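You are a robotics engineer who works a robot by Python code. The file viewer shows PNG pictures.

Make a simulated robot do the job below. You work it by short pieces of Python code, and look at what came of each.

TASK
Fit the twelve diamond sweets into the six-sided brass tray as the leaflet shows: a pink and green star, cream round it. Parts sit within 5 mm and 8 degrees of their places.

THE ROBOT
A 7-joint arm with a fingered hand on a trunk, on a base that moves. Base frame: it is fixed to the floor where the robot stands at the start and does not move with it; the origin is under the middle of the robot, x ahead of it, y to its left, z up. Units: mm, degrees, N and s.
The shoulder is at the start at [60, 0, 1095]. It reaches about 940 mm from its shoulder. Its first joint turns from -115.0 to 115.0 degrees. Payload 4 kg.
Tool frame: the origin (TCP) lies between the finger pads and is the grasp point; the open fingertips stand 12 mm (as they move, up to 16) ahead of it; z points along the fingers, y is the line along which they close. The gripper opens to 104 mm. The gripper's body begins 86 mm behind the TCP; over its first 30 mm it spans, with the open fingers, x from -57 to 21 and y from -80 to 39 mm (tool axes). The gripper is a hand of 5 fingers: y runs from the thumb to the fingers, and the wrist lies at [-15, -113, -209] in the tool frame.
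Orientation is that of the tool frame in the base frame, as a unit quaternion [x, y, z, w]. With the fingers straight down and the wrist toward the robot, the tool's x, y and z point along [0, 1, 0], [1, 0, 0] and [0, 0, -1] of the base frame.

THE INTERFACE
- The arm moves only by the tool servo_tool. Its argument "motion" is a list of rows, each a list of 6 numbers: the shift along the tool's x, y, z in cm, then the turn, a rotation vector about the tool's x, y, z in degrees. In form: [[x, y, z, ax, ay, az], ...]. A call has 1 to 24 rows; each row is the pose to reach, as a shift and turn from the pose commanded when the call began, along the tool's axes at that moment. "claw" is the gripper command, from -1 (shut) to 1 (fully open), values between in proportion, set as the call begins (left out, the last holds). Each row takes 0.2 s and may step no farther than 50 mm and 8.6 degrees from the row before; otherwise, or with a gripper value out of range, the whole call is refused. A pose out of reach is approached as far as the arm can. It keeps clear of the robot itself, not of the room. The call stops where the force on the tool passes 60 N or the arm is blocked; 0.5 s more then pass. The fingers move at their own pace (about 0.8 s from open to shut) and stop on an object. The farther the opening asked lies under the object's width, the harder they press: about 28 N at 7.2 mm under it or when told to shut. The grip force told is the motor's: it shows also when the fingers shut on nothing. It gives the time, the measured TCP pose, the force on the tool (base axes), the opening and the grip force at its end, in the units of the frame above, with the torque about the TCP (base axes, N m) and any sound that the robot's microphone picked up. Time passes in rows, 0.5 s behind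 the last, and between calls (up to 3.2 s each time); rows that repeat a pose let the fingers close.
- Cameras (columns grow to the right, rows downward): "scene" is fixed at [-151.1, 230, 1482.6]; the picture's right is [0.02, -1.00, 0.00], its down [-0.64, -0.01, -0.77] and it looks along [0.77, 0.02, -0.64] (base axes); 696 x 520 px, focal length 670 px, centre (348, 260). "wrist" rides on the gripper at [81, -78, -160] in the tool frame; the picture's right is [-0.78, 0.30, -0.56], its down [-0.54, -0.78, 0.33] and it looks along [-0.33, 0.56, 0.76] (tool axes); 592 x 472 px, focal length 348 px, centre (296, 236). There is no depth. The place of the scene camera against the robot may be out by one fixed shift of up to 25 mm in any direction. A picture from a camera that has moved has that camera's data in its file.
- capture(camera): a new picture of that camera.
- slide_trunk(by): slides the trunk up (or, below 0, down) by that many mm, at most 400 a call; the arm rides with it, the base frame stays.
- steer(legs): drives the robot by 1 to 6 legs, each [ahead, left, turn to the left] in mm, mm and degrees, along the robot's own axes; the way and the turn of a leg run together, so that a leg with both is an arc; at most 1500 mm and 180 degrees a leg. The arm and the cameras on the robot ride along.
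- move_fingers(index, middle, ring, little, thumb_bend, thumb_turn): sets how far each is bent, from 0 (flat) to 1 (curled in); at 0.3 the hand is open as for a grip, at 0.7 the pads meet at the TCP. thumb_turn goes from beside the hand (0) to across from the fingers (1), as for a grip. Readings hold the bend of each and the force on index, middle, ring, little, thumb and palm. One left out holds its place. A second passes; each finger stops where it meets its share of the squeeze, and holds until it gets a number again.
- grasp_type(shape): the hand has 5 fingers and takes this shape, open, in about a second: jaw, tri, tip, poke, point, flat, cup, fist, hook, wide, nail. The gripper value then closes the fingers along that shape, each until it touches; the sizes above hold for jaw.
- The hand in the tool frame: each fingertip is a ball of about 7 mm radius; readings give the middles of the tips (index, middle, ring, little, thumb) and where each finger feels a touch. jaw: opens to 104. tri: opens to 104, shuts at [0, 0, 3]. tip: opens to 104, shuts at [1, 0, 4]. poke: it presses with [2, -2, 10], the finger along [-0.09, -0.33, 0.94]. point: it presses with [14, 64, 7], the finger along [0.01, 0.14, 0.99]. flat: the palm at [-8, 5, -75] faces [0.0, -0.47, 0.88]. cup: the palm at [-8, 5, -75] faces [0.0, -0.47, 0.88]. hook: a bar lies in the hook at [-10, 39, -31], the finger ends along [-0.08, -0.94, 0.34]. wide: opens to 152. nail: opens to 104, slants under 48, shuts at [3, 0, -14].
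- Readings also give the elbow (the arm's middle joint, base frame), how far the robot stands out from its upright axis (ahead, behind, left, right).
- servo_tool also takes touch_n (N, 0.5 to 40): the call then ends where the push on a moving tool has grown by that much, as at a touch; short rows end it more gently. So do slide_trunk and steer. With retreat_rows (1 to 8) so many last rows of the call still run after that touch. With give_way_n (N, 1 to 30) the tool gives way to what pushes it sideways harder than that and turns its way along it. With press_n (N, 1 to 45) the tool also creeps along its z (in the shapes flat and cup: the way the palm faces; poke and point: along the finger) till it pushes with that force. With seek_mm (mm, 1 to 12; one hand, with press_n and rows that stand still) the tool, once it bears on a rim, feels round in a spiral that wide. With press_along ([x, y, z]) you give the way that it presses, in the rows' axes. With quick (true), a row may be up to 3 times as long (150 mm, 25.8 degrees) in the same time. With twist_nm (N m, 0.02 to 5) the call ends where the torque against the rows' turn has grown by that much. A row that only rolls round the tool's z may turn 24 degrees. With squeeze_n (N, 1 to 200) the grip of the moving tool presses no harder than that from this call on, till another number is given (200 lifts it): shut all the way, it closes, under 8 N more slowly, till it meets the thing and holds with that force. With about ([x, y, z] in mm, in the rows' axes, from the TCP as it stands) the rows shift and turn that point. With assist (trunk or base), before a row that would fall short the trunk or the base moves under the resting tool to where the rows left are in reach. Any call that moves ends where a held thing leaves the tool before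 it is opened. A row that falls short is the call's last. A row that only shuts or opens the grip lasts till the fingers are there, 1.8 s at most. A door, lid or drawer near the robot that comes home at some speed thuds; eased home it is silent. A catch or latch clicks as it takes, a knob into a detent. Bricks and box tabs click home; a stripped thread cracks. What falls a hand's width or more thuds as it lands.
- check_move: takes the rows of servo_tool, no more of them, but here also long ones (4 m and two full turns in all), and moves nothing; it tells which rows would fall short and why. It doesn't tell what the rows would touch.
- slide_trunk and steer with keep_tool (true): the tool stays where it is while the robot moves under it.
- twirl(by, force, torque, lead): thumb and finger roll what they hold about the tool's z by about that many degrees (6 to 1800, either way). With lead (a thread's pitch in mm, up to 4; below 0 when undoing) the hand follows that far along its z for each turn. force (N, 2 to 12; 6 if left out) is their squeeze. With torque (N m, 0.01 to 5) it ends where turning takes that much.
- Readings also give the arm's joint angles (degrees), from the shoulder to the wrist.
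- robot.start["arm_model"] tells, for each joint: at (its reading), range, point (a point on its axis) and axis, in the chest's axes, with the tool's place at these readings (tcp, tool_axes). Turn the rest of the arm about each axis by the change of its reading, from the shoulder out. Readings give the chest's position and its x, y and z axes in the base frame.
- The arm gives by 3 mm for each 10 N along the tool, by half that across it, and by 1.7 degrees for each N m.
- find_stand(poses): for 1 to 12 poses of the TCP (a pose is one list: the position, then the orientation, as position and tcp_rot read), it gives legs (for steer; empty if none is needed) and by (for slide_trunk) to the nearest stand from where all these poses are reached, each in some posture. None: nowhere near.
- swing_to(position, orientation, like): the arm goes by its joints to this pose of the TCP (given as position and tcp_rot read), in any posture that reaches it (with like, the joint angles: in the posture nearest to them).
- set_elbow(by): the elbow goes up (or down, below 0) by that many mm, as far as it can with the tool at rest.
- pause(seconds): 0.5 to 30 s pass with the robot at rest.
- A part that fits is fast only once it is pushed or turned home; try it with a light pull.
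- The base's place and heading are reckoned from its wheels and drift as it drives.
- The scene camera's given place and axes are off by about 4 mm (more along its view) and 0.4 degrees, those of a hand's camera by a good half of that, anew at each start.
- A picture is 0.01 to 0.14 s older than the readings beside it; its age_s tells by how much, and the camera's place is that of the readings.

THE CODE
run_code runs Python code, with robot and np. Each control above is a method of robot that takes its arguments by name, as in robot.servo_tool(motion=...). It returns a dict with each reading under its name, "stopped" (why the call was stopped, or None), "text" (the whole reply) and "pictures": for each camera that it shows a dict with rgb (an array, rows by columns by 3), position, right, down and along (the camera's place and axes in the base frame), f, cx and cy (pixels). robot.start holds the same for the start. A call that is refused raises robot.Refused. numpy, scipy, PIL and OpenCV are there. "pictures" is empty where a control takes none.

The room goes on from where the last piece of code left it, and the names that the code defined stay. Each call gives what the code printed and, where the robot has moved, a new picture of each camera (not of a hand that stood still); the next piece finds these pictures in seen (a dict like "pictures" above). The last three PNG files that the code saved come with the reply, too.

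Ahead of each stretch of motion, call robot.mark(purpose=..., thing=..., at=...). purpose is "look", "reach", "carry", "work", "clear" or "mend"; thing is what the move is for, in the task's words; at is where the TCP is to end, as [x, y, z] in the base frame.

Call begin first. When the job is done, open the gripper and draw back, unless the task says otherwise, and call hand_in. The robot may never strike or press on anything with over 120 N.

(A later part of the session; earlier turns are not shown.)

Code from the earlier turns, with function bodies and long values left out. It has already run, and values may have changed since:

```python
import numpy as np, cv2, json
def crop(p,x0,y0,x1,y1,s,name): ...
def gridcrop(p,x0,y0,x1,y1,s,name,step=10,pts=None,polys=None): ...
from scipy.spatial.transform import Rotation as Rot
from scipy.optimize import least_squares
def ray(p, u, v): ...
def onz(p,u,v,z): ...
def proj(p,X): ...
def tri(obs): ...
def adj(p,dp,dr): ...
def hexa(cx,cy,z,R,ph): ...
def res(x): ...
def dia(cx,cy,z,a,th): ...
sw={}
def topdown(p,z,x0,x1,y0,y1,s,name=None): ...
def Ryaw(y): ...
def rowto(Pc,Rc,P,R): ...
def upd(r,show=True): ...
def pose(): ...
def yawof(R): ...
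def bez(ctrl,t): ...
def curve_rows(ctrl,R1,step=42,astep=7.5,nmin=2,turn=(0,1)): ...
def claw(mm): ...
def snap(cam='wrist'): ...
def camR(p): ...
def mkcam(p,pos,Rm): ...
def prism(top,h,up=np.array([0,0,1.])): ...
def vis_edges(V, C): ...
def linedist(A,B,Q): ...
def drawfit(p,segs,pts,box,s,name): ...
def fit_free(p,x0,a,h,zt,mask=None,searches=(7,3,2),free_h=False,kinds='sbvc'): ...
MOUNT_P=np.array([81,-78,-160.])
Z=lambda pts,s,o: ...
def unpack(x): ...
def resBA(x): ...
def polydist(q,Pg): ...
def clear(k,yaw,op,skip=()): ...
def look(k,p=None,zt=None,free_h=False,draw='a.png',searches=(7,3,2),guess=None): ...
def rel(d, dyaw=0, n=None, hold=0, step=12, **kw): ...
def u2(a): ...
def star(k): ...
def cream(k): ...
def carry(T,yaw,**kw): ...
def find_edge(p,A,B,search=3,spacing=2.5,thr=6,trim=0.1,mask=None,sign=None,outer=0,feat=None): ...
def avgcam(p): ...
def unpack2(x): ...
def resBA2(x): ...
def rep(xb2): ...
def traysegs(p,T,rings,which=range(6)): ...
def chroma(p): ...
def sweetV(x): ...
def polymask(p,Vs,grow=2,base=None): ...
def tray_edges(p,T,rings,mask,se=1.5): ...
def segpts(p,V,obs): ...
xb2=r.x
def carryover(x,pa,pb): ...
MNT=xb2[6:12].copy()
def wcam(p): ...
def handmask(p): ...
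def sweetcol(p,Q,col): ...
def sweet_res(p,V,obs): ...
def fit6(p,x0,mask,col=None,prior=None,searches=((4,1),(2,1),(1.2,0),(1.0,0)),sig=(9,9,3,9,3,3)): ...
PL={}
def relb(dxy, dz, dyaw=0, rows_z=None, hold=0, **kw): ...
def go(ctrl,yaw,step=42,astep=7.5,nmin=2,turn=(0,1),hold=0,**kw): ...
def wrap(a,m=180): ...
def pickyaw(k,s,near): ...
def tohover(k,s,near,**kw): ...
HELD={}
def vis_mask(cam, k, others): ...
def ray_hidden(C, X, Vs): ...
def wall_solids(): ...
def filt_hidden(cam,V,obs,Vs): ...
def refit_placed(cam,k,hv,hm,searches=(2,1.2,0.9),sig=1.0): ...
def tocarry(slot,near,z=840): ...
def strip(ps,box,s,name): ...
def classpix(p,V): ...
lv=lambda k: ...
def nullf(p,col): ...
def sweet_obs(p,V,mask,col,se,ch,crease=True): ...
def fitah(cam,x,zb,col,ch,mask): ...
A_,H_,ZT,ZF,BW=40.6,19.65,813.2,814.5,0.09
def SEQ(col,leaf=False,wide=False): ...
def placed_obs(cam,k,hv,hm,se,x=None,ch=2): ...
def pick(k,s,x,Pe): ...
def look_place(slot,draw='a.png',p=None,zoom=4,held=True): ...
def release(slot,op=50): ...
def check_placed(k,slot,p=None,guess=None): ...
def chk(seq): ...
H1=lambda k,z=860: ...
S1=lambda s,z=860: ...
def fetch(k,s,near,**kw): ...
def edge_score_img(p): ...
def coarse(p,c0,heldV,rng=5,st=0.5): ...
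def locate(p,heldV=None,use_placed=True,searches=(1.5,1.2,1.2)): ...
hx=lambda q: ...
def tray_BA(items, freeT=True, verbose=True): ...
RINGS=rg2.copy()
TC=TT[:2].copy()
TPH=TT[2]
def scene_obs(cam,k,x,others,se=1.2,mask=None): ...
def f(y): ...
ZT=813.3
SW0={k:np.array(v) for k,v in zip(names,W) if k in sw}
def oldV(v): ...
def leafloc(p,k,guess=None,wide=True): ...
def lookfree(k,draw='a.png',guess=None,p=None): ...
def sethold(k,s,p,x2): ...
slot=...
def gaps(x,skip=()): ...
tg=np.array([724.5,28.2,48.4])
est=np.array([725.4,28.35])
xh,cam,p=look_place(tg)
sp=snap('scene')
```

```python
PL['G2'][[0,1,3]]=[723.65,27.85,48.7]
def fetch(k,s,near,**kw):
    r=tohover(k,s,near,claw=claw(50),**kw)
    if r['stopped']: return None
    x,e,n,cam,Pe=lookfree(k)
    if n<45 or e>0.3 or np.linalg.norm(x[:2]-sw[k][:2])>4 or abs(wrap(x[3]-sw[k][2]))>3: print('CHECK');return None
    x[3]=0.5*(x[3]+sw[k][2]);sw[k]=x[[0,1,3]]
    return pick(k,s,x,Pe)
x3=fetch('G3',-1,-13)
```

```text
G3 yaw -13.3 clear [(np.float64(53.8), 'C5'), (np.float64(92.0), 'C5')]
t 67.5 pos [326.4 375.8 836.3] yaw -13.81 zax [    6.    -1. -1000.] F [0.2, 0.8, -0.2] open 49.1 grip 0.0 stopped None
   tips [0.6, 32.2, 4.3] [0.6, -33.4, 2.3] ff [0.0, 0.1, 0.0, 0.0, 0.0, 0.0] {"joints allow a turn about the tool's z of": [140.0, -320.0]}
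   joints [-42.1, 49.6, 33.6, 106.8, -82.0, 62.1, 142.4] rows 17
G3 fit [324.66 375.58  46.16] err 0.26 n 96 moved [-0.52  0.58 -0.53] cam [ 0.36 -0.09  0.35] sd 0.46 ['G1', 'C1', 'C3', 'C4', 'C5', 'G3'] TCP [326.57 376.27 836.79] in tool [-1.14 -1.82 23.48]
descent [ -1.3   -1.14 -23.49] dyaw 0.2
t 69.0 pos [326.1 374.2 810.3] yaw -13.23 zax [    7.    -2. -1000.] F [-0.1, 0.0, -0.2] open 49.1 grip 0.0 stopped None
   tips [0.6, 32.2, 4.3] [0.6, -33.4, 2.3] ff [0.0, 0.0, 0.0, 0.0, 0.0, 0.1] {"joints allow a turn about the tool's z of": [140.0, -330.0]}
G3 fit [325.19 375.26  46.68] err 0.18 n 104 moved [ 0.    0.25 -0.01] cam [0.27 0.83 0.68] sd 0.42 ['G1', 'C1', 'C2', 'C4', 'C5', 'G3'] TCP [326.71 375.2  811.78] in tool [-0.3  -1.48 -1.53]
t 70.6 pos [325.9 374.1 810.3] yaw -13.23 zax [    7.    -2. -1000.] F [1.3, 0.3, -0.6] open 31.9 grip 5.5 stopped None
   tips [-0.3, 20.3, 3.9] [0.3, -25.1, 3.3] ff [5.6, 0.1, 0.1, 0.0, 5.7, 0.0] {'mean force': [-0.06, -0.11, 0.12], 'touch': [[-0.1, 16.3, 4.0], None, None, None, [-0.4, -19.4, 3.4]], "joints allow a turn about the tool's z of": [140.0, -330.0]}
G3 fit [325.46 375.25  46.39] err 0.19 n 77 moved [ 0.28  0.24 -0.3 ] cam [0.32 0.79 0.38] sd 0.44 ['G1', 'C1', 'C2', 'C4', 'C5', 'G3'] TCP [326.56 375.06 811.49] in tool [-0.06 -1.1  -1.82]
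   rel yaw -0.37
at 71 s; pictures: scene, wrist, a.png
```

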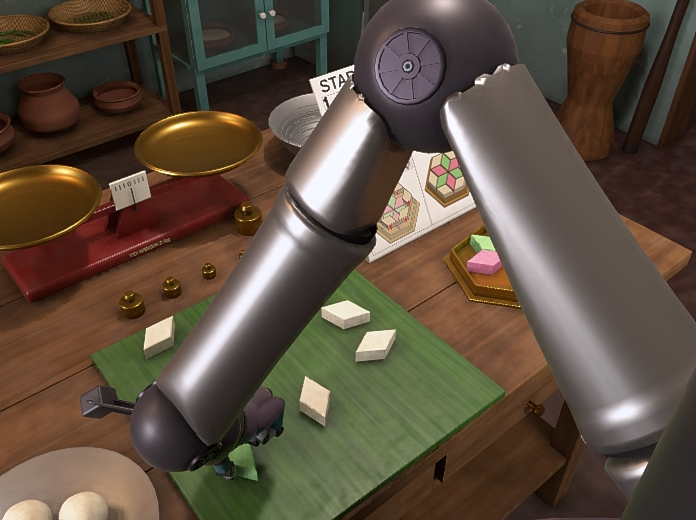

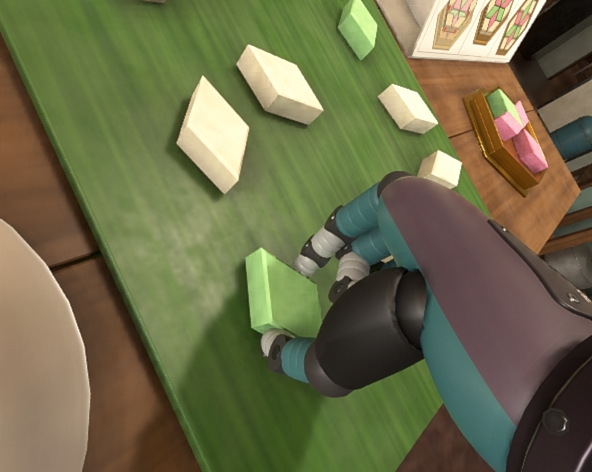

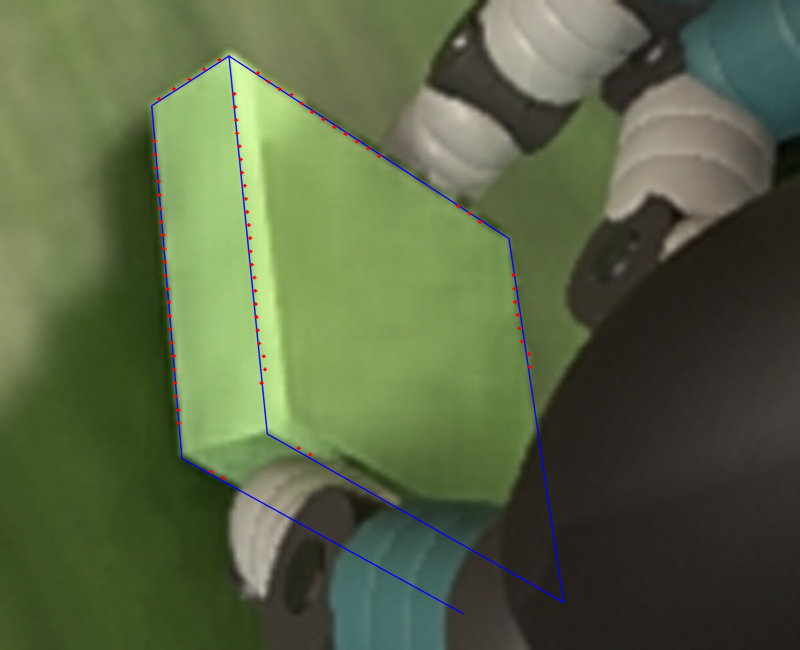

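```python
GZ=0.4
def best_target(slot,wn=0.25):
    def f(y):
        g=np.array(list(gaps_raw(y)));return np.r_[np.maximum(2.0-g,0),(y-slot)*[wn,wn,0.5]]
    return least_squares(f,slot).x
def gaps_raw(x):
    Pg=dia(x[0],x[1],0,A_,x[2])[:,:2];out=[]
    for k,v in PL.items():
        B=dia(v[0],v[1],0,A_,v[3])[:,:2];best=-1e9
        for Pq,Qq in((Pg,B),(B,Pg)):
            c=Pq.mean(0)
            for i in range(4):
                e=Pq[(i+1)%4]-Pq[i];n=np.array([e[1],-e[0]])/np.linalg.norm(e);n*=np.sign(n@(Pq[i]-c));best=max(best,((Qq-Pq[i])@n).min())
        out.append(best)
    for i in range(6): out.append(RINGS[5,0]*np.sqrt(3)/2-((Pg-TC)@u2(TPH-30+60*i)).max())
    return out
slot=star(4);tg=best_target(slot);print(slot,gaps(slot),tg,gaps(tg))
r=tocarry(tg,48.5,z=841)
xh,cam,p=look_place(tg,draw='b.png')
```

```text
[712.25 -33.92 288.47] {'P2': 2.6, 'P3': 1.96, 'P1': 0.94, 'G2': 2.12, 'wall4': 1.42} [711.73 -34.07 288.55] {'P2': 2.09, 'P3': 1.48, 'P1': 1.43, 'G2': 2.09, 'wall4': 1.45}
t 74.7 pos [709.9 -32.6 841.8] yaw 48.67 zax [   -1.    -2. -1000.] F [0.1, 0.3, 0.0] open 31.1 grip 6.0 stopped None
   tips [-0.3, 20.3, 3.9] [-1.1, -25.8, 3.2] ff [5.0, 0.0, 0.1, 0.0, 5.0, 0.0] {'touch': [[-0.2, 16.5, 4.5], None, None, None, [-0.6, -19.4, 2.3]], "joints allow a turn about the tool's z of": [70.0, -50.0]}
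   joints [16.7, 63.3, 8.5, 62.1, -142.1, -43.0, 91.5] rows 18
cam corr [ 0.11 -0.75 -0.27  0.02 -0.01 -0.06] ntray 457
held pred [710.23 -33.76 843.9  108.4   -0.19   0.25] 
held fit  [710.43 -33.66 843.85 109.43  -0.14   0.28] err 0.10 n 53
held free [711.15 -33.43 842.78 109.62  -0.05   0.45]
to slot [ 1.31 -0.41] dyaw -0.88 drop 28.9
   P2 seen [688.38  35.27 108.76] diff [ 0.12 -0.29  0.94] n 57 edges 4
   P3 seen [675.67 -26.67 228.77] diff [-0.23 -0.33  0.26] n 81 edges 4
   P1 seen [735.79  -6.34 349.21] diff [-0.06 -0.04  0.31] n 17 edges 3
   G2 seen [723.35  28.25  48.77] diff [-0.3   0.4   0.07] n 33 edges 3
at 75 s; pictures: scene, wrist, b.png
```

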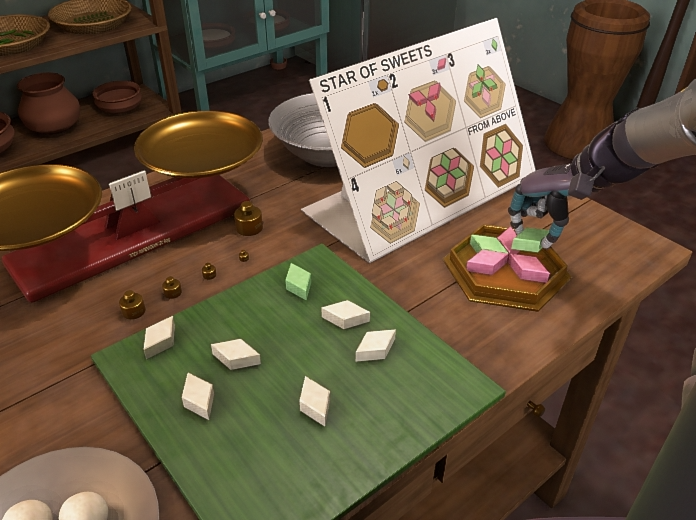

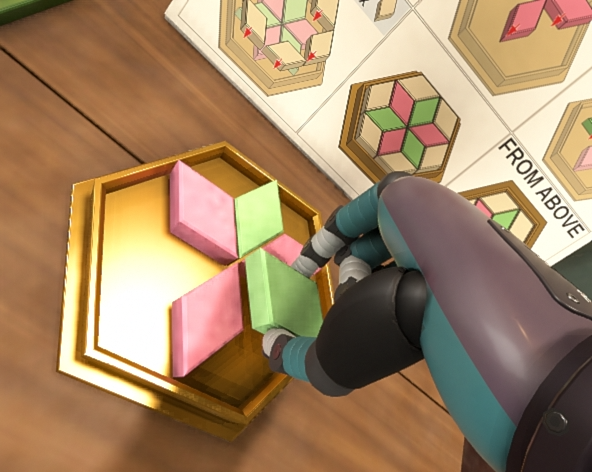

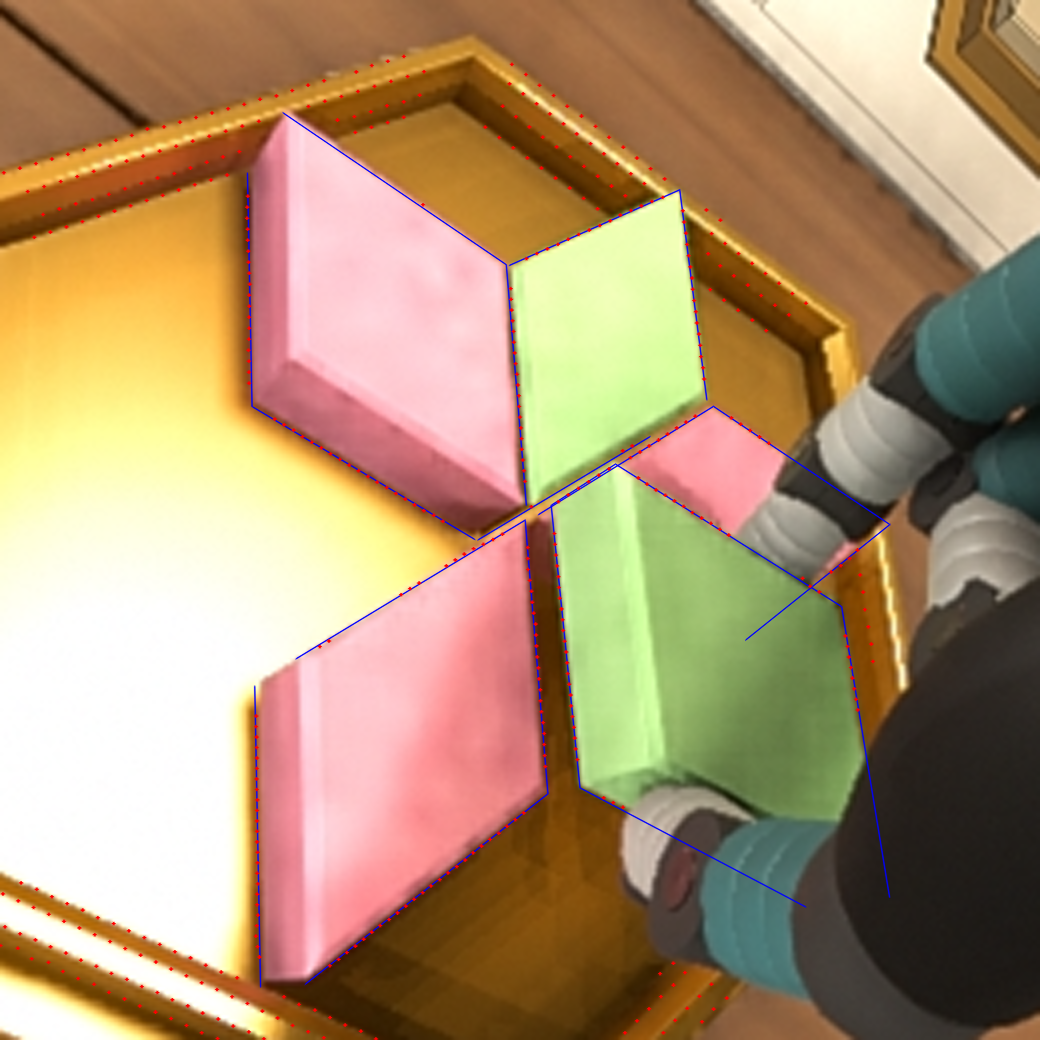

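```python
PL['P3'][[0,1,3]]=[675.75,-26.5,228.65];PL['P2'][[0,1,3]]=[688.3,35.55,108.1];PL['G2'][[0,1,3]]=[723.5,28.0,48.7]
def joint(cam,xh,draw=None):
    sp=snap('scene');scB=adj(sp,xb2[:3]+[0.87,-0.75,0],xb2[3:6]);col=HELD['k'][0];k0=HELD['k']
    sm=np.zeros((520,696),np.uint8);Tt=cam['tips']@cam['R'].T+cam['P'];uvt=proj(scB,Tt)
    for i in(0,4):
        up=proj(scB,Tt[i]+[0,0,45]+cam['R'][:,1]*(15 if i==0 else -8))[0];cv2.line(sm,tuple(int(a) for a in uvt[i]),tuple(int(a) for a in up),1,13)
    allx=dict(PL);allx[k0]=xh.copy()
    so={k:scene_obs(scB,k,v,[sweetV(w) for j,w in allx.items() if j!=k],1.3,sm) for k,v in allx.items()}
    wob=sweet_obs(cam,sweetV(xh),handmask(cam),col,1.3,2)
    def f(y):
        q=adj(scB,np.r_[y[6:8],0],np.zeros(3))
        return np.concatenate([sweet_res(q,sweetV(PL[k]),so[k]) for k in PL]+[sweet_res(q,sweetV(y[:6]),so[k0]),sweet_res(cam,sweetV(y[:6]),wob)*0.5,y[4:6]*0.4,y[6:8]*0.5,[(y[2]-xh[2])*0.3]])
    r=least_squares(f,np.r_[xh,0,0],loss='soft_l1',f_scale=0.2);print('joint',r.x,'n scene',sum(len(o[3]) for o in so[k0]))
    if draw:
        q=adj(scB,np.r_[r.x[6:8],0],np.zeros(3));allx[k0]=r.x[:6];s_=[];p_=[]
        for k,v in allx.items(): a,b=segpts(q,sweetV(v),so[k]);s_+=a;p_+=b
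        drawfit(q,s_,p_,(445,205,575,305),8,draw)
    return r.x[:6]
def tcpz(cam): return (cam['position']-cam['R']@(MOUNT_P+MNT[:3]))[2]
xj=joint(cam,xh);est=0.5*(xj+xh);tg=best_target(slot);print(est,tg,tcpz(cam))
r=relb(tg[:2]-est[:2],828.7-tcpz(cam),wrap(tg[2]-est[3]),[0.2,0.4,0.6,0.8,0.92,1],touch_n=1.5,hold=2)
xh,cam,p=look_place(tg);xj=joint(cam,xh,'b.png');print(gaps(xh[[0,1,3]]),gaps(xj[[0,1,3]]),tcpz(cam))
```

```text
joint [710.62 -33.64 843.6  109.78   0.32   0.27  -0.61   0.18] n scene 28
[710.53 -33.65 843.72 109.61   0.09   0.28] [711.76 -34.04 288.65] 841.8840951822516
t 76.5 pos [712.8 -32.6 828.8] yaw 47.95 zax [   -1.    -4. -1000.] F [0.7, 0.6, -0.2] open 30.4 grip 6.3 stopped None
   tips [-0.3, 20.3, 3.9] [-0.2, -25.1, 2.4] ff [5.2, 0.0, 0.0, 0.0, 5.2, 0.0] {'mean force': [0.03, 0.16, -0.43], 'touch': [[0.1, 15.9, 3.8], None, None, None, [-0.4, -18.5, 3.1]], "joints allow a turn about the tool's z of": [70.0, -50.0]}
cam corr [ 0.69 -1.34 -0.28 -0.01  0.02 -0.04] ntray 478
held pred [712.75 -34.12 830.96 107.51  -0.22   0.36] 
held fit  [712.12 -33.2  830.94 106.9   -0.16   0.47] err 0.11 n 43
held free [712.74 -33.19 830.31 107.52   0.34   1.21]
to slot [-0.36 -0.85] dyaw 1.75 drop 15.9
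   P2 seen [688.45  35.3  108.62] diff [ 0.15 -0.25  0.52] n 66 edges 4
   P3 seen [675.63 -26.62 228.87] diff [-0.12 -0.12  0.22] n 68 edges 3
   P1 seen [735.84  -6.12 349.31] diff [-0.01  0.18  0.41] n 24 edges 3
   G2 seen [723.3   28.27  48.64] diff [-0.2   0.27 -0.06] n 37 edges 3
joint [711.94 -33.15 831.14 107.12  -0.05   0.05  -0.44   0.08] n scene 14
{'P2': 2.98, 'P3': 1.51, 'P1': -0.34, 'G2': 1.59, 'wall4': 2.17} {'P2': 2.68, 'P3': 1.36, 'P1': -0.15, 'G2': 1.49, 'wall4': 2.27} 829.0876748685376
at 77 s; pictures: scene, wrist, a.png, b.png
```

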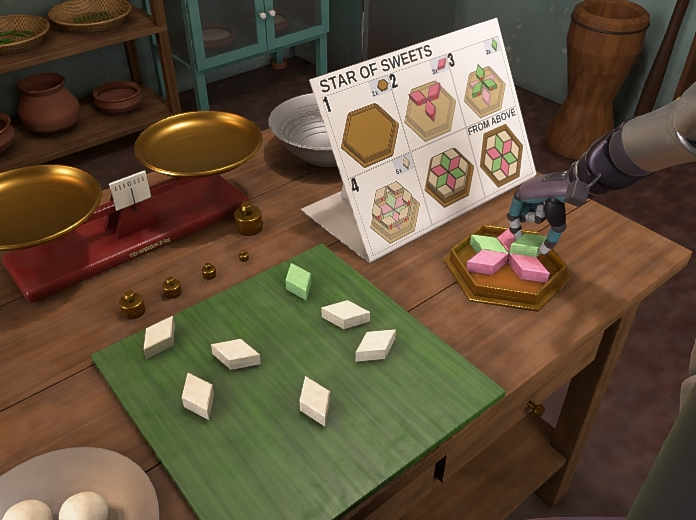

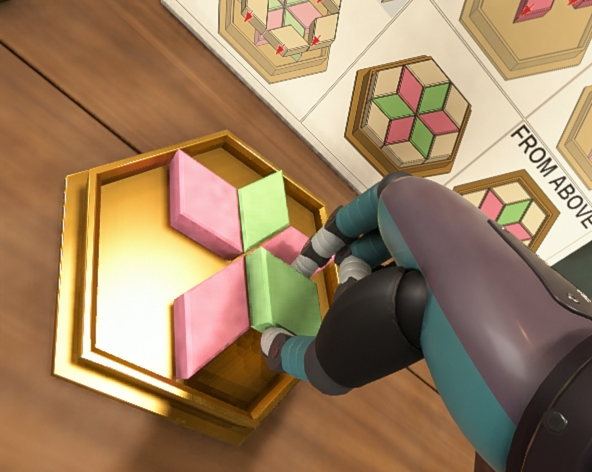

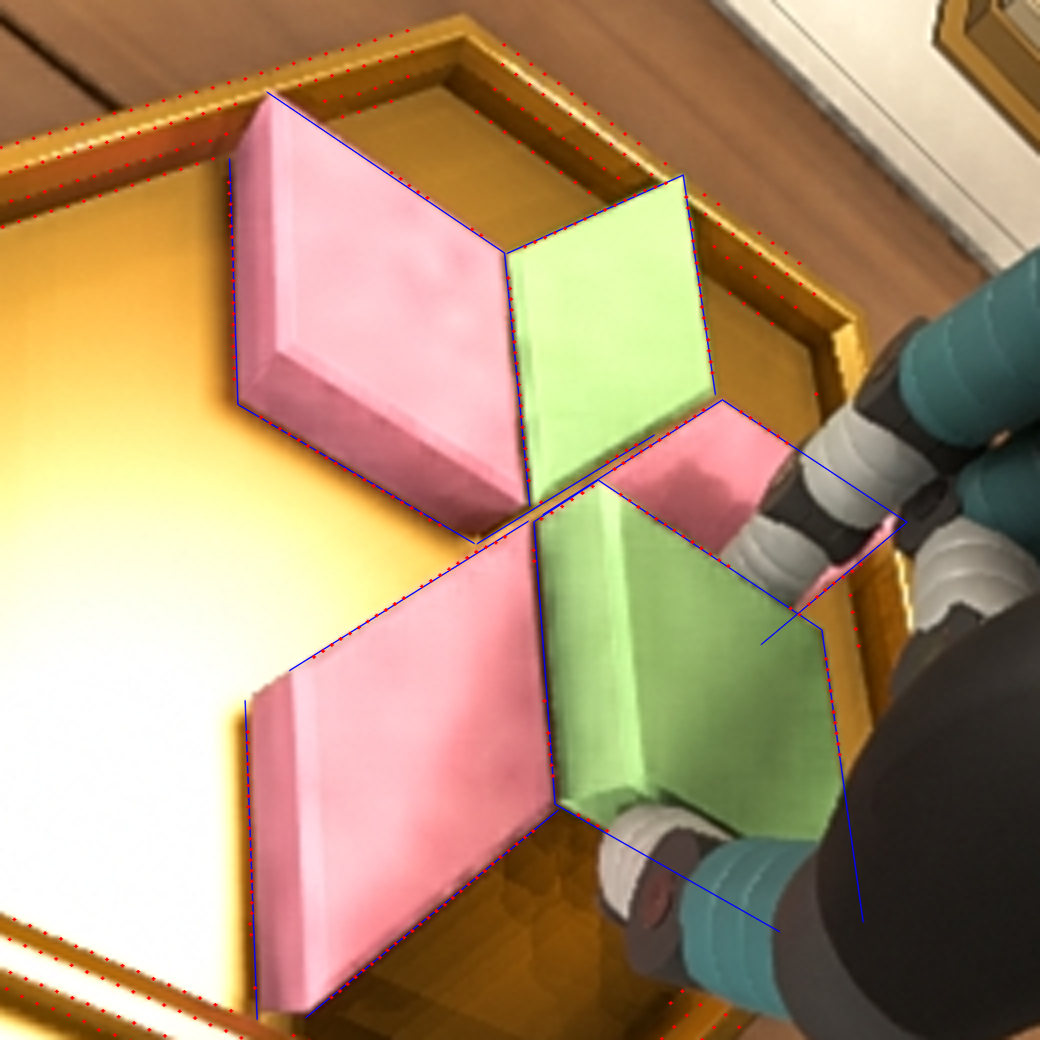

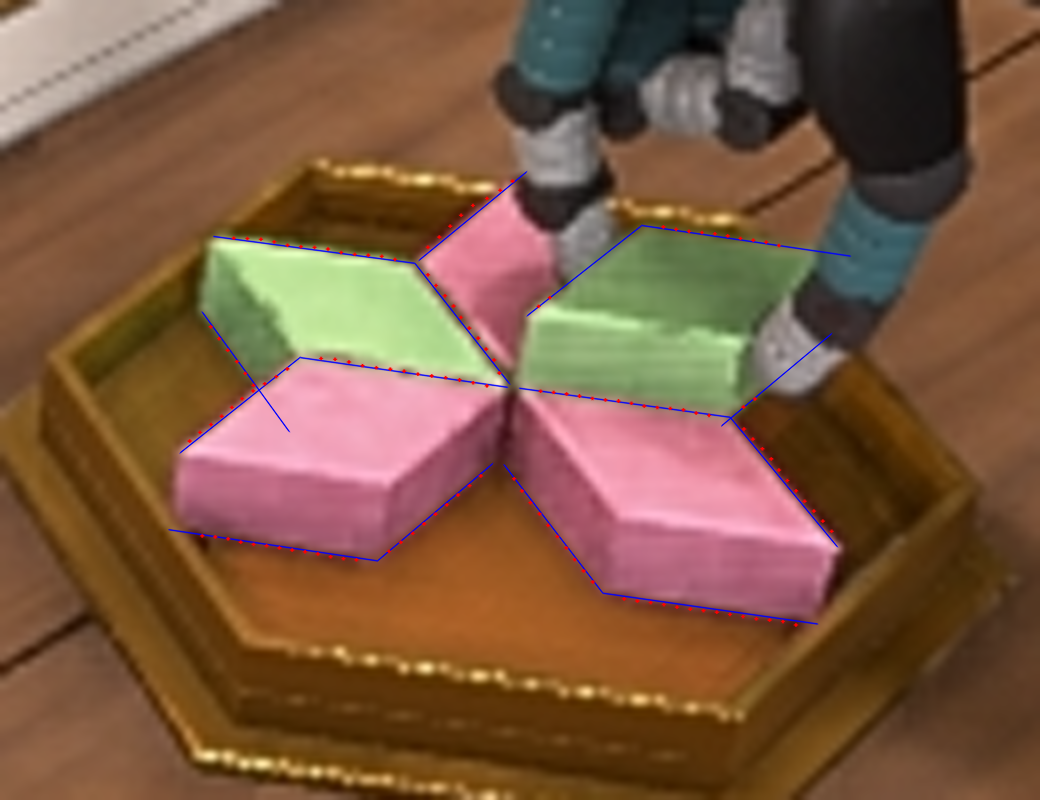

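```python
r=relb([-0.3,-0.7],-1.2,1.2,[0.5,1],touch_n=1.5,hold=2)
xh,cam,p=look_place(tg);g=gaps(xh[[0,1,3]]);print(g,tcpz(cam))
if min(g.values())>0.3 and not r['stopped']:
    cam=release(xh[[0,1,3]],op=44);print(gaps(PL['G3'][[0,1,3]],skip=['G3']))
```

```text
t 77.5 pos [712.5 -33.6 828.6] yaw 49.04 zax [   -3.    -3. -1000.] F [0.7, -0.7, 0.5] open 30.4 grip 5.5 stopped None
   tips [-0.3, 20.3, 3.9] [-0.2, -25.1, 2.4] ff [5.2, 0.0, 0.0, 0.1, 5.2, 0.1] {'mean force': [-0.46, -0.03, -0.38], 'touch': [[-0.5, 15.7, 4.2], None, None, None, [0.8, -19.6, 2.6]], "joints allow a turn about the tool's z of": [70.0, -50.0]}
cam corr [ 0.11 -0.57 -0.63  0.01  0.   -0.01] ntray 460
held pred [712.67 -35.16 830.34 108.63  -0.3    0.47] 
held fit  [712.08 -34.18 830.31 108.21  -0.05   0.5 ] err 0.14 n 38
held free [712.8  -34.48 829.6  109.57   2.08   1.26]
to slot [-0.31  0.14] dyaw 0.44 drop 15.3
   P2 seen [688.55  35.37 108.39] diff [ 0.25 -0.18  0.29] n 71 edges 4
   P3 seen [675.59 -26.67 228.9 ] diff [-0.16 -0.17  0.25] n 73 edges 3
   P1 seen [735.88  -6.12 349.46] diff [0.03 0.18 0.56] n 23 edges 3
   G2 seen [723.34  28.39  48.31] diff [-0.16  0.39 -0.39] n 43 edges 3
{'P2': 2.42, 'P3': 1.89, 'P1': 1.11, 'G2': 2.5, 'wall4': 1.24} 828.4746228555762
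t 79.0 pos [712.6 -33.5 828.7] yaw 49.04 zax [   -3.    -3. -1000.] F [-0.2, 0.1, 0.0] open 44.1 grip 0.1 stopped None
   tips [-0.2, 28.9, 4.4] [0.3, -31.4, 3.2] ff [0.0, 0.0, 0.0, 0.1, 0.1, 0.0] {'mean force': [0.26, -0.11, -0.25], "joints allow a turn about the tool's z of": [70.0, -50.0]}
cam corr [ 0.04 -0.57 -0.75  0.02 -0.01 -0.02]
   P2 seen [688.39  35.3  108.82] diff [ 0.09 -0.25  0.72] n 60 edges 4 err 0.19
   P3 seen [675.83 -26.74 227.85] diff [ 0.08 -0.24 -0.8 ] n 64 edges 4 err 0.31
   P1 seen [735.77  -5.99 349.66] diff [-0.08  0.31  0.76] n 30 edges 3 err 0.11
   G2 seen [723.32  28.4   48.19] diff [-0.18  0.4  -0.51] n 42 edges 3 err 0.15
   G3 seen [711.3  -34.61 109.31] diff [-0.77 -0.43  1.1 ] n 45 edges 3 err 0.11
{'P2': 2.4, 'P3': 0.94, 'P1': 2.23, 'G2': 2.69, 'wall4': 1.08}
at 79 s; pictures: scene, wrist, a.png, b.png
```

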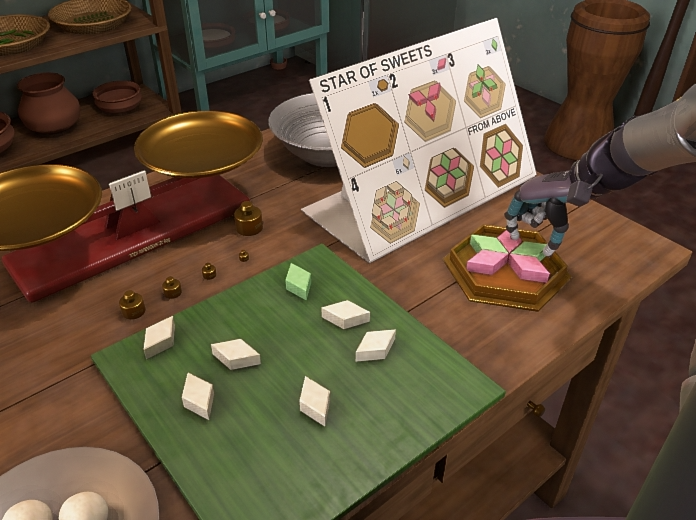

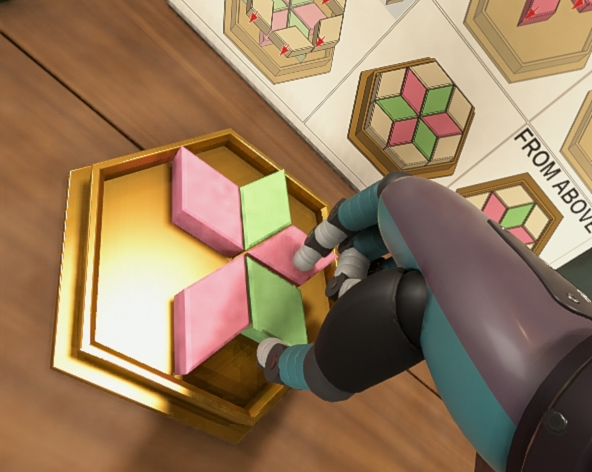

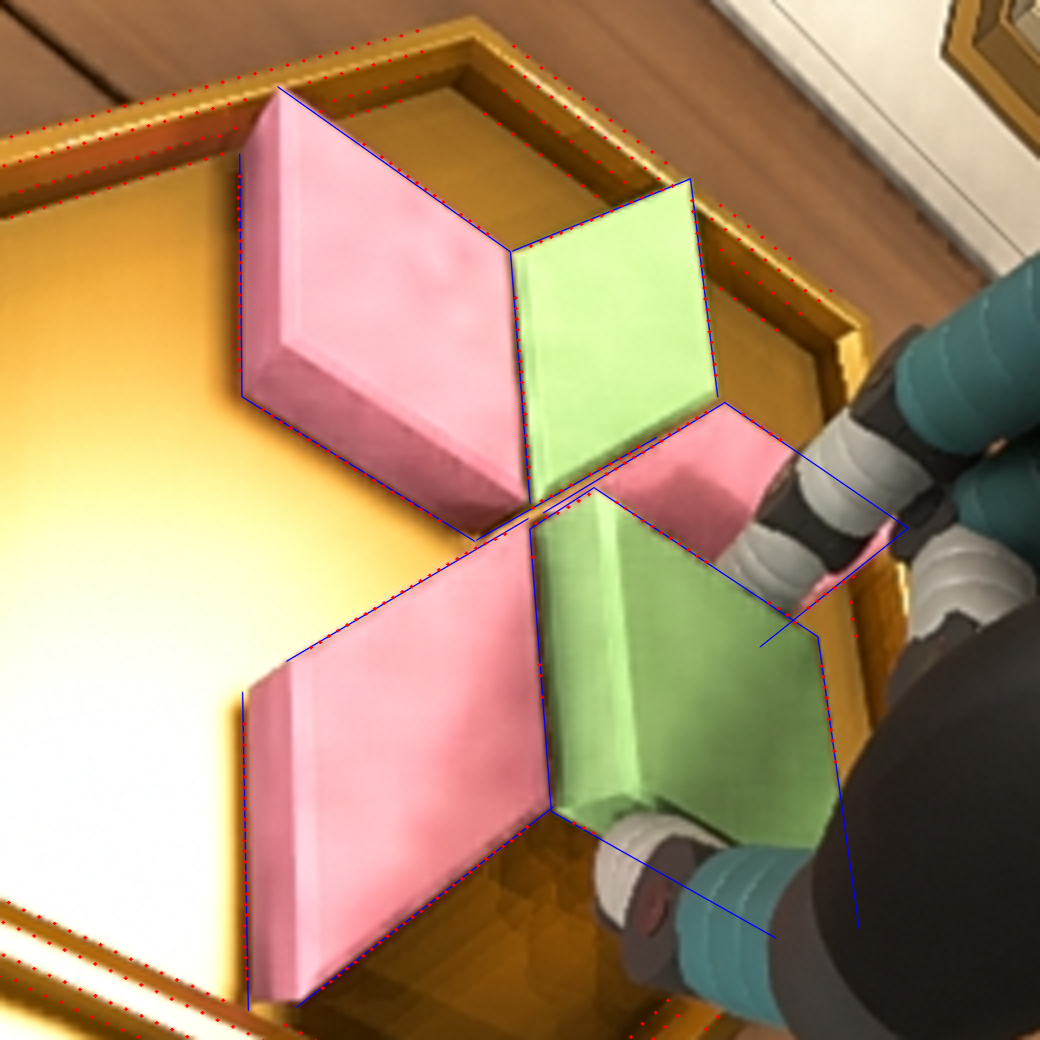

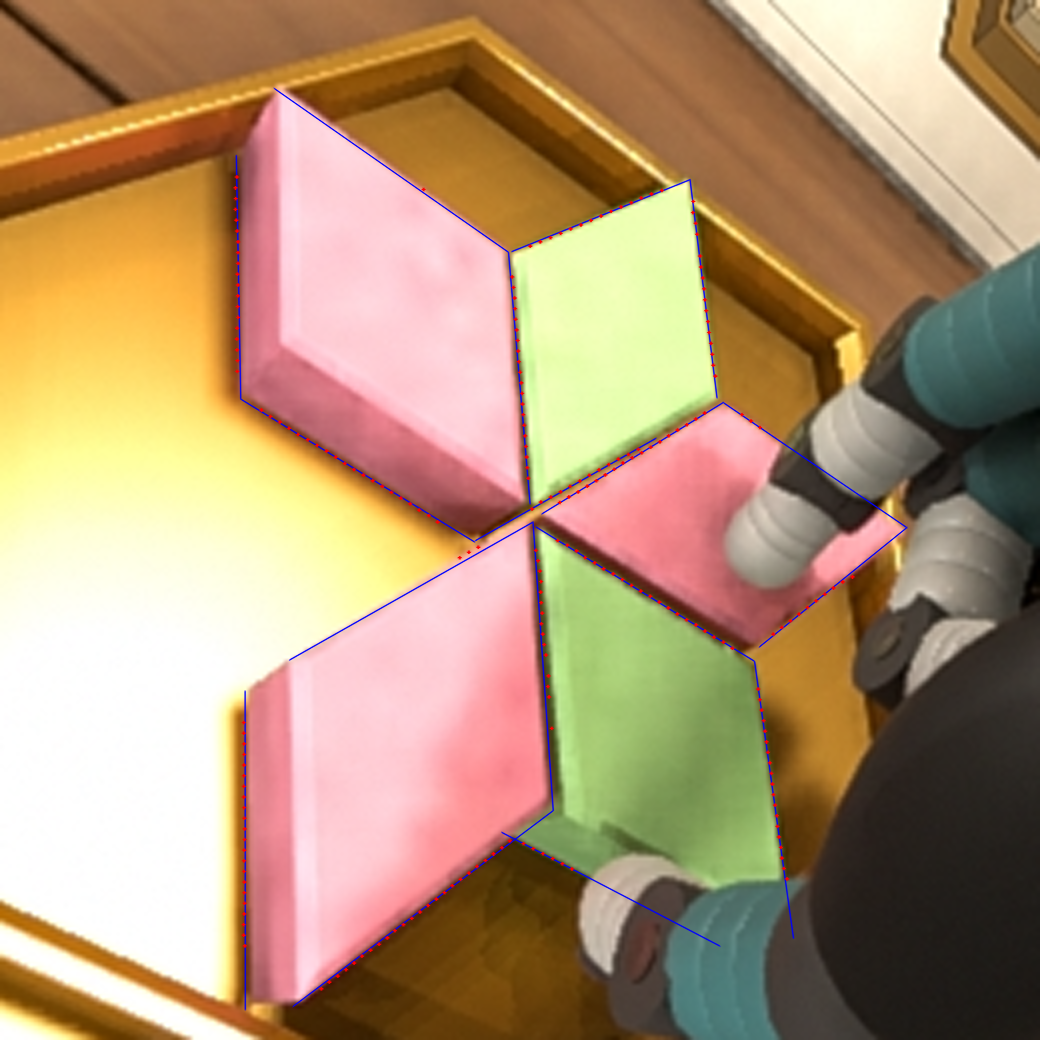

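```python
PL['P1'][[0,1,3]]=[735.8,-6.1,349.4];PL['G2'][[0,1,3]]=[723.4,28.25,48.5];PL['P2'][[0,1,3]]=[688.4,35.45,108.3];PL['P3'][[0,1,3]]=[675.7,-26.6,228.7]
LB=np.array([710.3,219.5,782.]);LE=np.array([0.643,-0.766,0]);LU=np.array([0.766*0.502,0.643*0.502,0.865])
HP=np.array([[x,y,z] for x in(-58,24) for y in(-68,0,65) for z in(-129,-80,-30)]+[[x,y,12] for x in(-10,10) for y in(-45,45)]+[[81+a,-78+b,-160+c_] for a in(-25,25) for b in(-25,25) for c_ in(-25,25)]+[[-15+a,-113+b,-209+c_] for a in(-50,50) for b in(-50,50) for c_ in(-40,40)])
def leaflet_gap(rows):
    P,R=pose();best=1e9
    for w in rows:
        X=(HP@(R@Rot.from_rotvec(np.radians(w[3:])).as_matrix()).T+P+R@np.array(w[:3])*10)-LB
        a=np.clip(X@LE,0,425);b=np.clip(X@LU,0,305);best=min(best,np.linalg.norm(X-a[:,None]*LE-b[:,None]*LU,axis=1).min())
    return best
def go(ctrl,yaw,step=42,astep=7.5,nmin=2,turn=(0,1),hold=0,**kw):
    rows=curve_rows(ctrl,Ryaw(yaw),step,astep,nmin,turn)
    t=robot.check_move(motion=rows)['text'];lg=leaflet_gap(rows)
    if not t.startswith('every row is in reach') or lg<12: raise RuntimeError(t+' leaflet %.0f'%lg)
    rows=rows+[rows[-1]]*min(hold,24-len(rows))
    r=upd(robot.servo_tool(motion=rows,**kw));print('   joints',r['joint angles'],'rows',len(rows),'leaflet gap %.0f'%lg);return r
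x3=fetch('G1',1,83)
```

```text
G1 yaw 83.5 clear [(np.float64(92.9), 'C1'), (np.float64(53.0), 'C1')]
t 82.1 pos [636.7 330.4 838. ] yaw 83.46 zax [    2.     2. -1000.] F [-0.1, -0.1, -0.5] open 48.6 grip 0.1 stopped None
   tips [0.1, 32.0, 4.0] [-0.7, -31.3, 3.1] ff [0.0, 0.1, 0.0, 0.0, 0.0, 0.0] {"joints allow a turn about the tool's z of": [70.0, -40.0]}
   joints [-17.5, 66.4, 6.0, 56.4, -140.8, -46.8, 90.8] rows 14 leaflet gap 31
G1 fit [636.55 329.83  23.47] err 0.08 n 75 moved [-1.27 -0.12  0.  ] cam [ 0.29 -0.81 -0.1 ] sd 0.31 ['G1', 'C1', 'C3', 'C4'] TCP [638.49 329.47 837.91] in tool [ 2.02  0.09 24.61]
descent [ -1.56   1.02 -24.21] dyaw 0.0
t 84.6 pos [636.4 329.  814.4] yaw 83.35 zax [    2.     2. -1000.] F [0.9, 0.8, 1.2] open 48.6 grip 0.0 stopped None
   tips [0.1, 32.0, 4.0] [-0.7, -31.3, 3.1] ff [0.0, 0.1, 0.0, 0.0, 0.0, 0.0] {"joints allow a turn about the tool's z of": [80.0, -40.0]}
G1 fit [636.54 329.87  23.36] err 0.08 n 70 moved [-1.28 -0.08 -0.12] cam [ 0.36 -1.07  0.08] sd 0.27 ['G1', 'C1', 'C3', 'C4'] TCP [637.17 328.68 814.94] in tool [0.77 1.11 1.64]
NOT AS EXPECTED
at 85 s; pictures: scene, wrist, a.png
```

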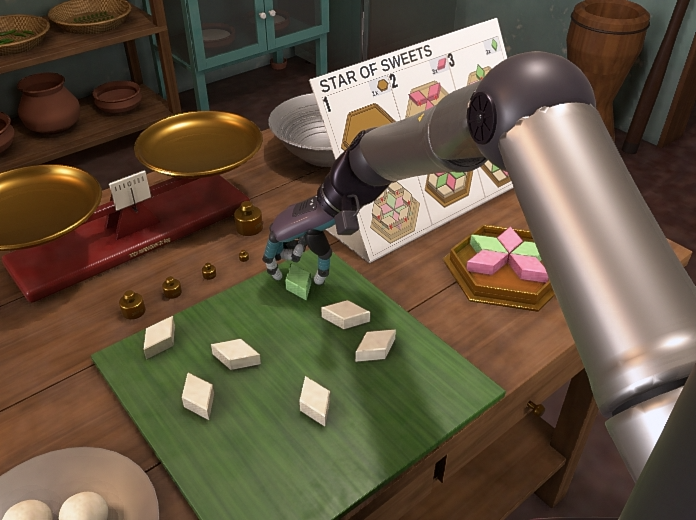

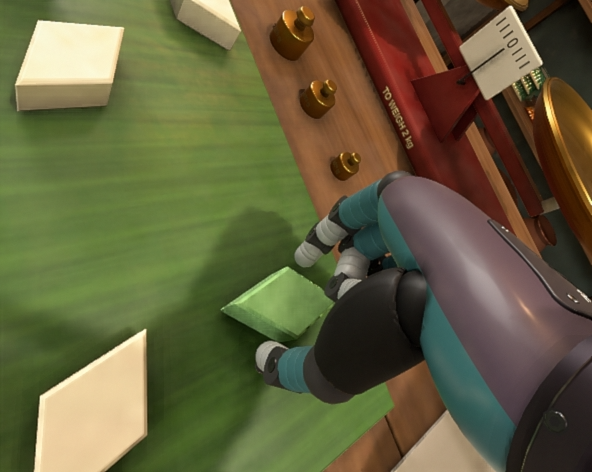

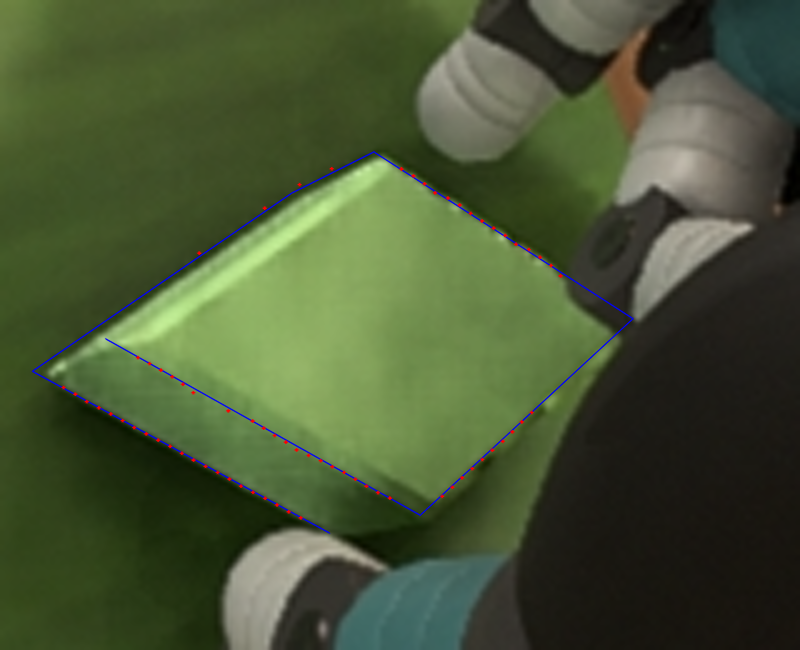

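```python
r=relb(u2(83.4)*1.4,-1.6,0,[1])
x2,e,n,cam,Pe2=lookfree('G1',guess=SW0['G1'])
if (pose()[1].T@(x2[:3]-Pe2))[2]<1.0:
    r=upd(robot.servo_tool(motion=[[0]*6],claw=-1,squeeze_n=6))
    x3=sethold('G1',1,snap(),np.array([*SW0['G1'][:2],ZT,SW0['G1'][2],0,0]))
```

```text
t 85.3 pos [635.8 332.2 814.5] yaw 83.35 zax [    2.     2. -1000.] F [0.7, 0.0, 0.9] open 48.6 grip 0.0 stopped None
   tips [0.1, 32.0, 4.0] [-0.7, -31.3, 3.1] ff [0.0, 0.0, 0.0, 0.1, 0.0, 0.0] {"joints allow a turn about the tool's z of": [70.0, -40.0]}
G1 fit [636.49 329.87  23.46] err 0.08 n 69 moved [-1.32 -0.08 -0.01] cam [-0.04 -1.43 -0.09] sd 0.29 ['G1', 'C1', 'C3', 'C4'] TCP [637.37 330.87 813.76] in tool [ 0.76 -1.09  0.46]
t 86.9 pos [635.8 332.4 814.4] yaw 83.35 zax [    2.     2. -1000.] F [-0.9, 0.0, -0.2] open 29.5 grip 5.8 stopped None
   tips [-0.1, 22.0, 4.0] [-0.1, -24.1, 1.7] ff [6.0, 0.1, 0.1, 0.0, 5.9, 0.0] {'mean force': [0.2, 0.02, 0.06], 'touch': [[-0.1, 17.6, 4.4], None, None, None, [0.3, -18.3, 2.9]], "joints allow a turn about the tool's z of": [70.0, -40.0]}
G1 fit [637.93 331.42  22.94] err 0.12 n 69 moved [ 0.11  1.46 -0.53] cam [-0.18 -1.48  0.01] sd 0.29 ['G1', 'C1', 'C3', 'C4'] TCP [637.24 331.01 813.72] in tool [-0.64  0.48  0.42]
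   rel yaw -0.40
at 87 s; pictures: scene, wrist, a.png
```

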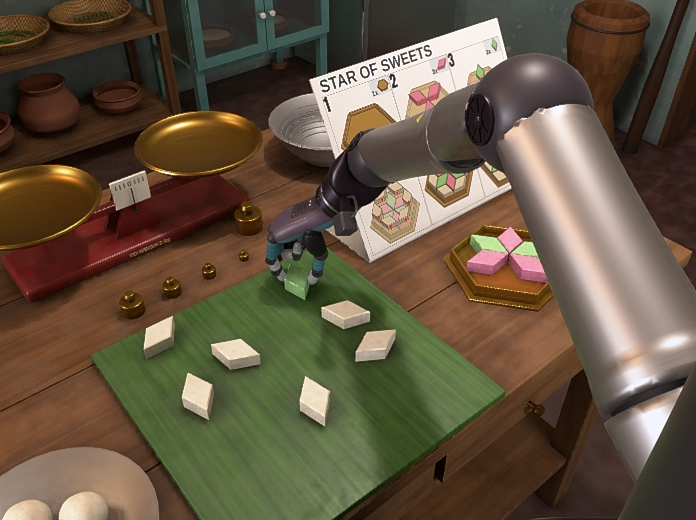

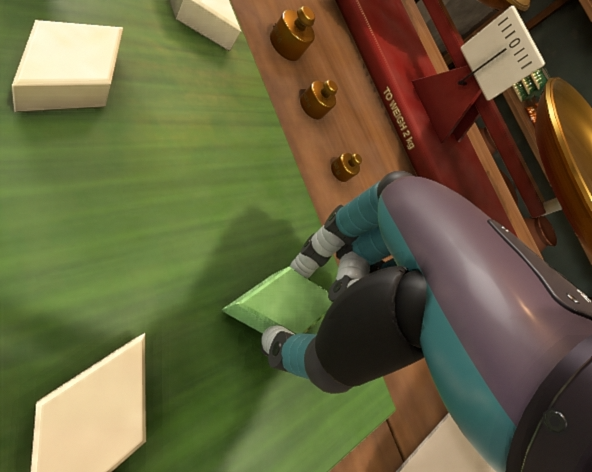

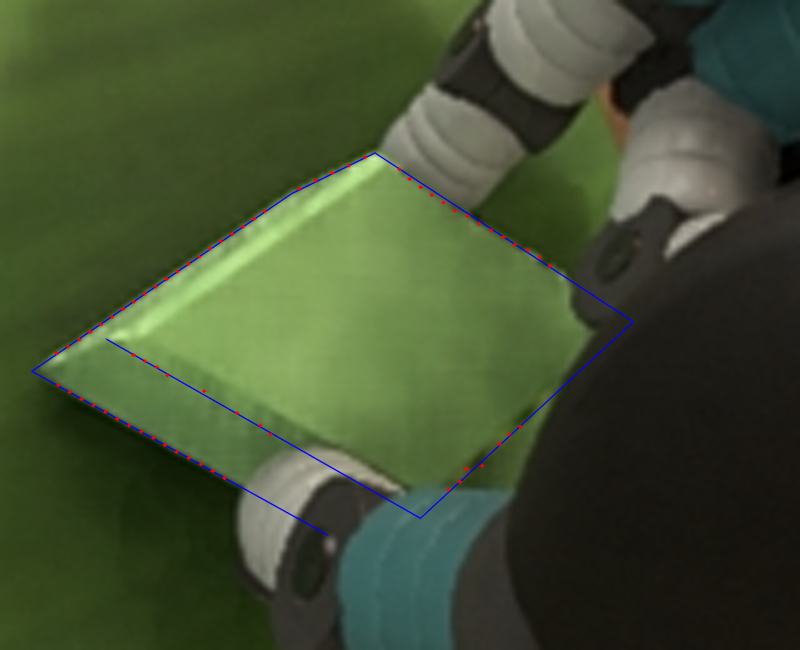

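```python
slot=star(2);tg=best_target(slot);print(slot,gaps(slot),tg,gaps(tg))
r=tocarry(tg,48.5,z=842)
xh,cam,p=look_place(tg,draw='a.png');xj=joint(cam,xh,'b.png');print(tcpz(cam))
```

```text
[664.97   7.95 168.47] {'P2': 0.87, 'P3': 0.88, 'P1': 1.12, 'G2': 1.2, 'G3': 2.3, 'wall2': 1.42} [664.32   8.11 168.45] {'P2': 1.2, 'P3': 1.23, 'P1': 1.48, 'G2': 1.52, 'G3': 2.65, 'wall2': 0.75}
t 90.0 pos [664.9   7.6 842.8] yaw 49.50 zax [    0.     0. -1000.] F [0.9, -0.4, 0.2] open 29.4 grip 6.2 stopped None
   tips [-0.1, 22.0, 4.0] [-0.1, -24.1, 1.7] ff [5.8, 0.0, 0.1, 0.0, 5.9, 0.0] {'touch': [[0.0, 16.9, 3.2], None, None, None, [-0.6, -17.7, 3.7]], "joints allow a turn about the tool's z of": [80.0, -80.0]}
   joints [11.5, 56.3, 3.4, 76.6, -129.3, -38.0, 81.9] rows 12 leaflet gap 44
cam corr [ 0.   -0.3  -0.28  0.02  0.03 -0.01] ntray 396
held pred [666.13   6.69 841.95 -11.06  -0.02   0.18] 
held fit  [665.92   6.63 841.84 -11.49   0.03   0.34] err 0.15 n 60
held free [666.74   6.67 840.55 -11.03   0.47   0.74]
to slot [-1.6   1.48] dyaw -0.07 drop 26.8
   P2 seen [688.31  36.27 108.17] diff [-0.09  0.82 -0.13] n 34 edges 3
   P3 seen [675.85 -25.96 228.56] diff [ 0.15  0.64 -0.14] n 36 edges 2
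   P1 seen [735.8  -6.1 349.4] diff [0. 0. 0.] n 0 edges 0
   G2 seen [723.4   28.25  48.5 ] diff [0. 0. 0.] n 0 edges 0
   G3 seen [711.37 -34.62 109.43] diff [ 0.06 -0.01  0.12] n 1 edges 1
joint [666.33   6.57 841.76 -11.16   0.18   2.27   0.02   0.07] n scene 32
842.415067277233
at 90 s; pictures: scene, wrist, a.png, b.png
```

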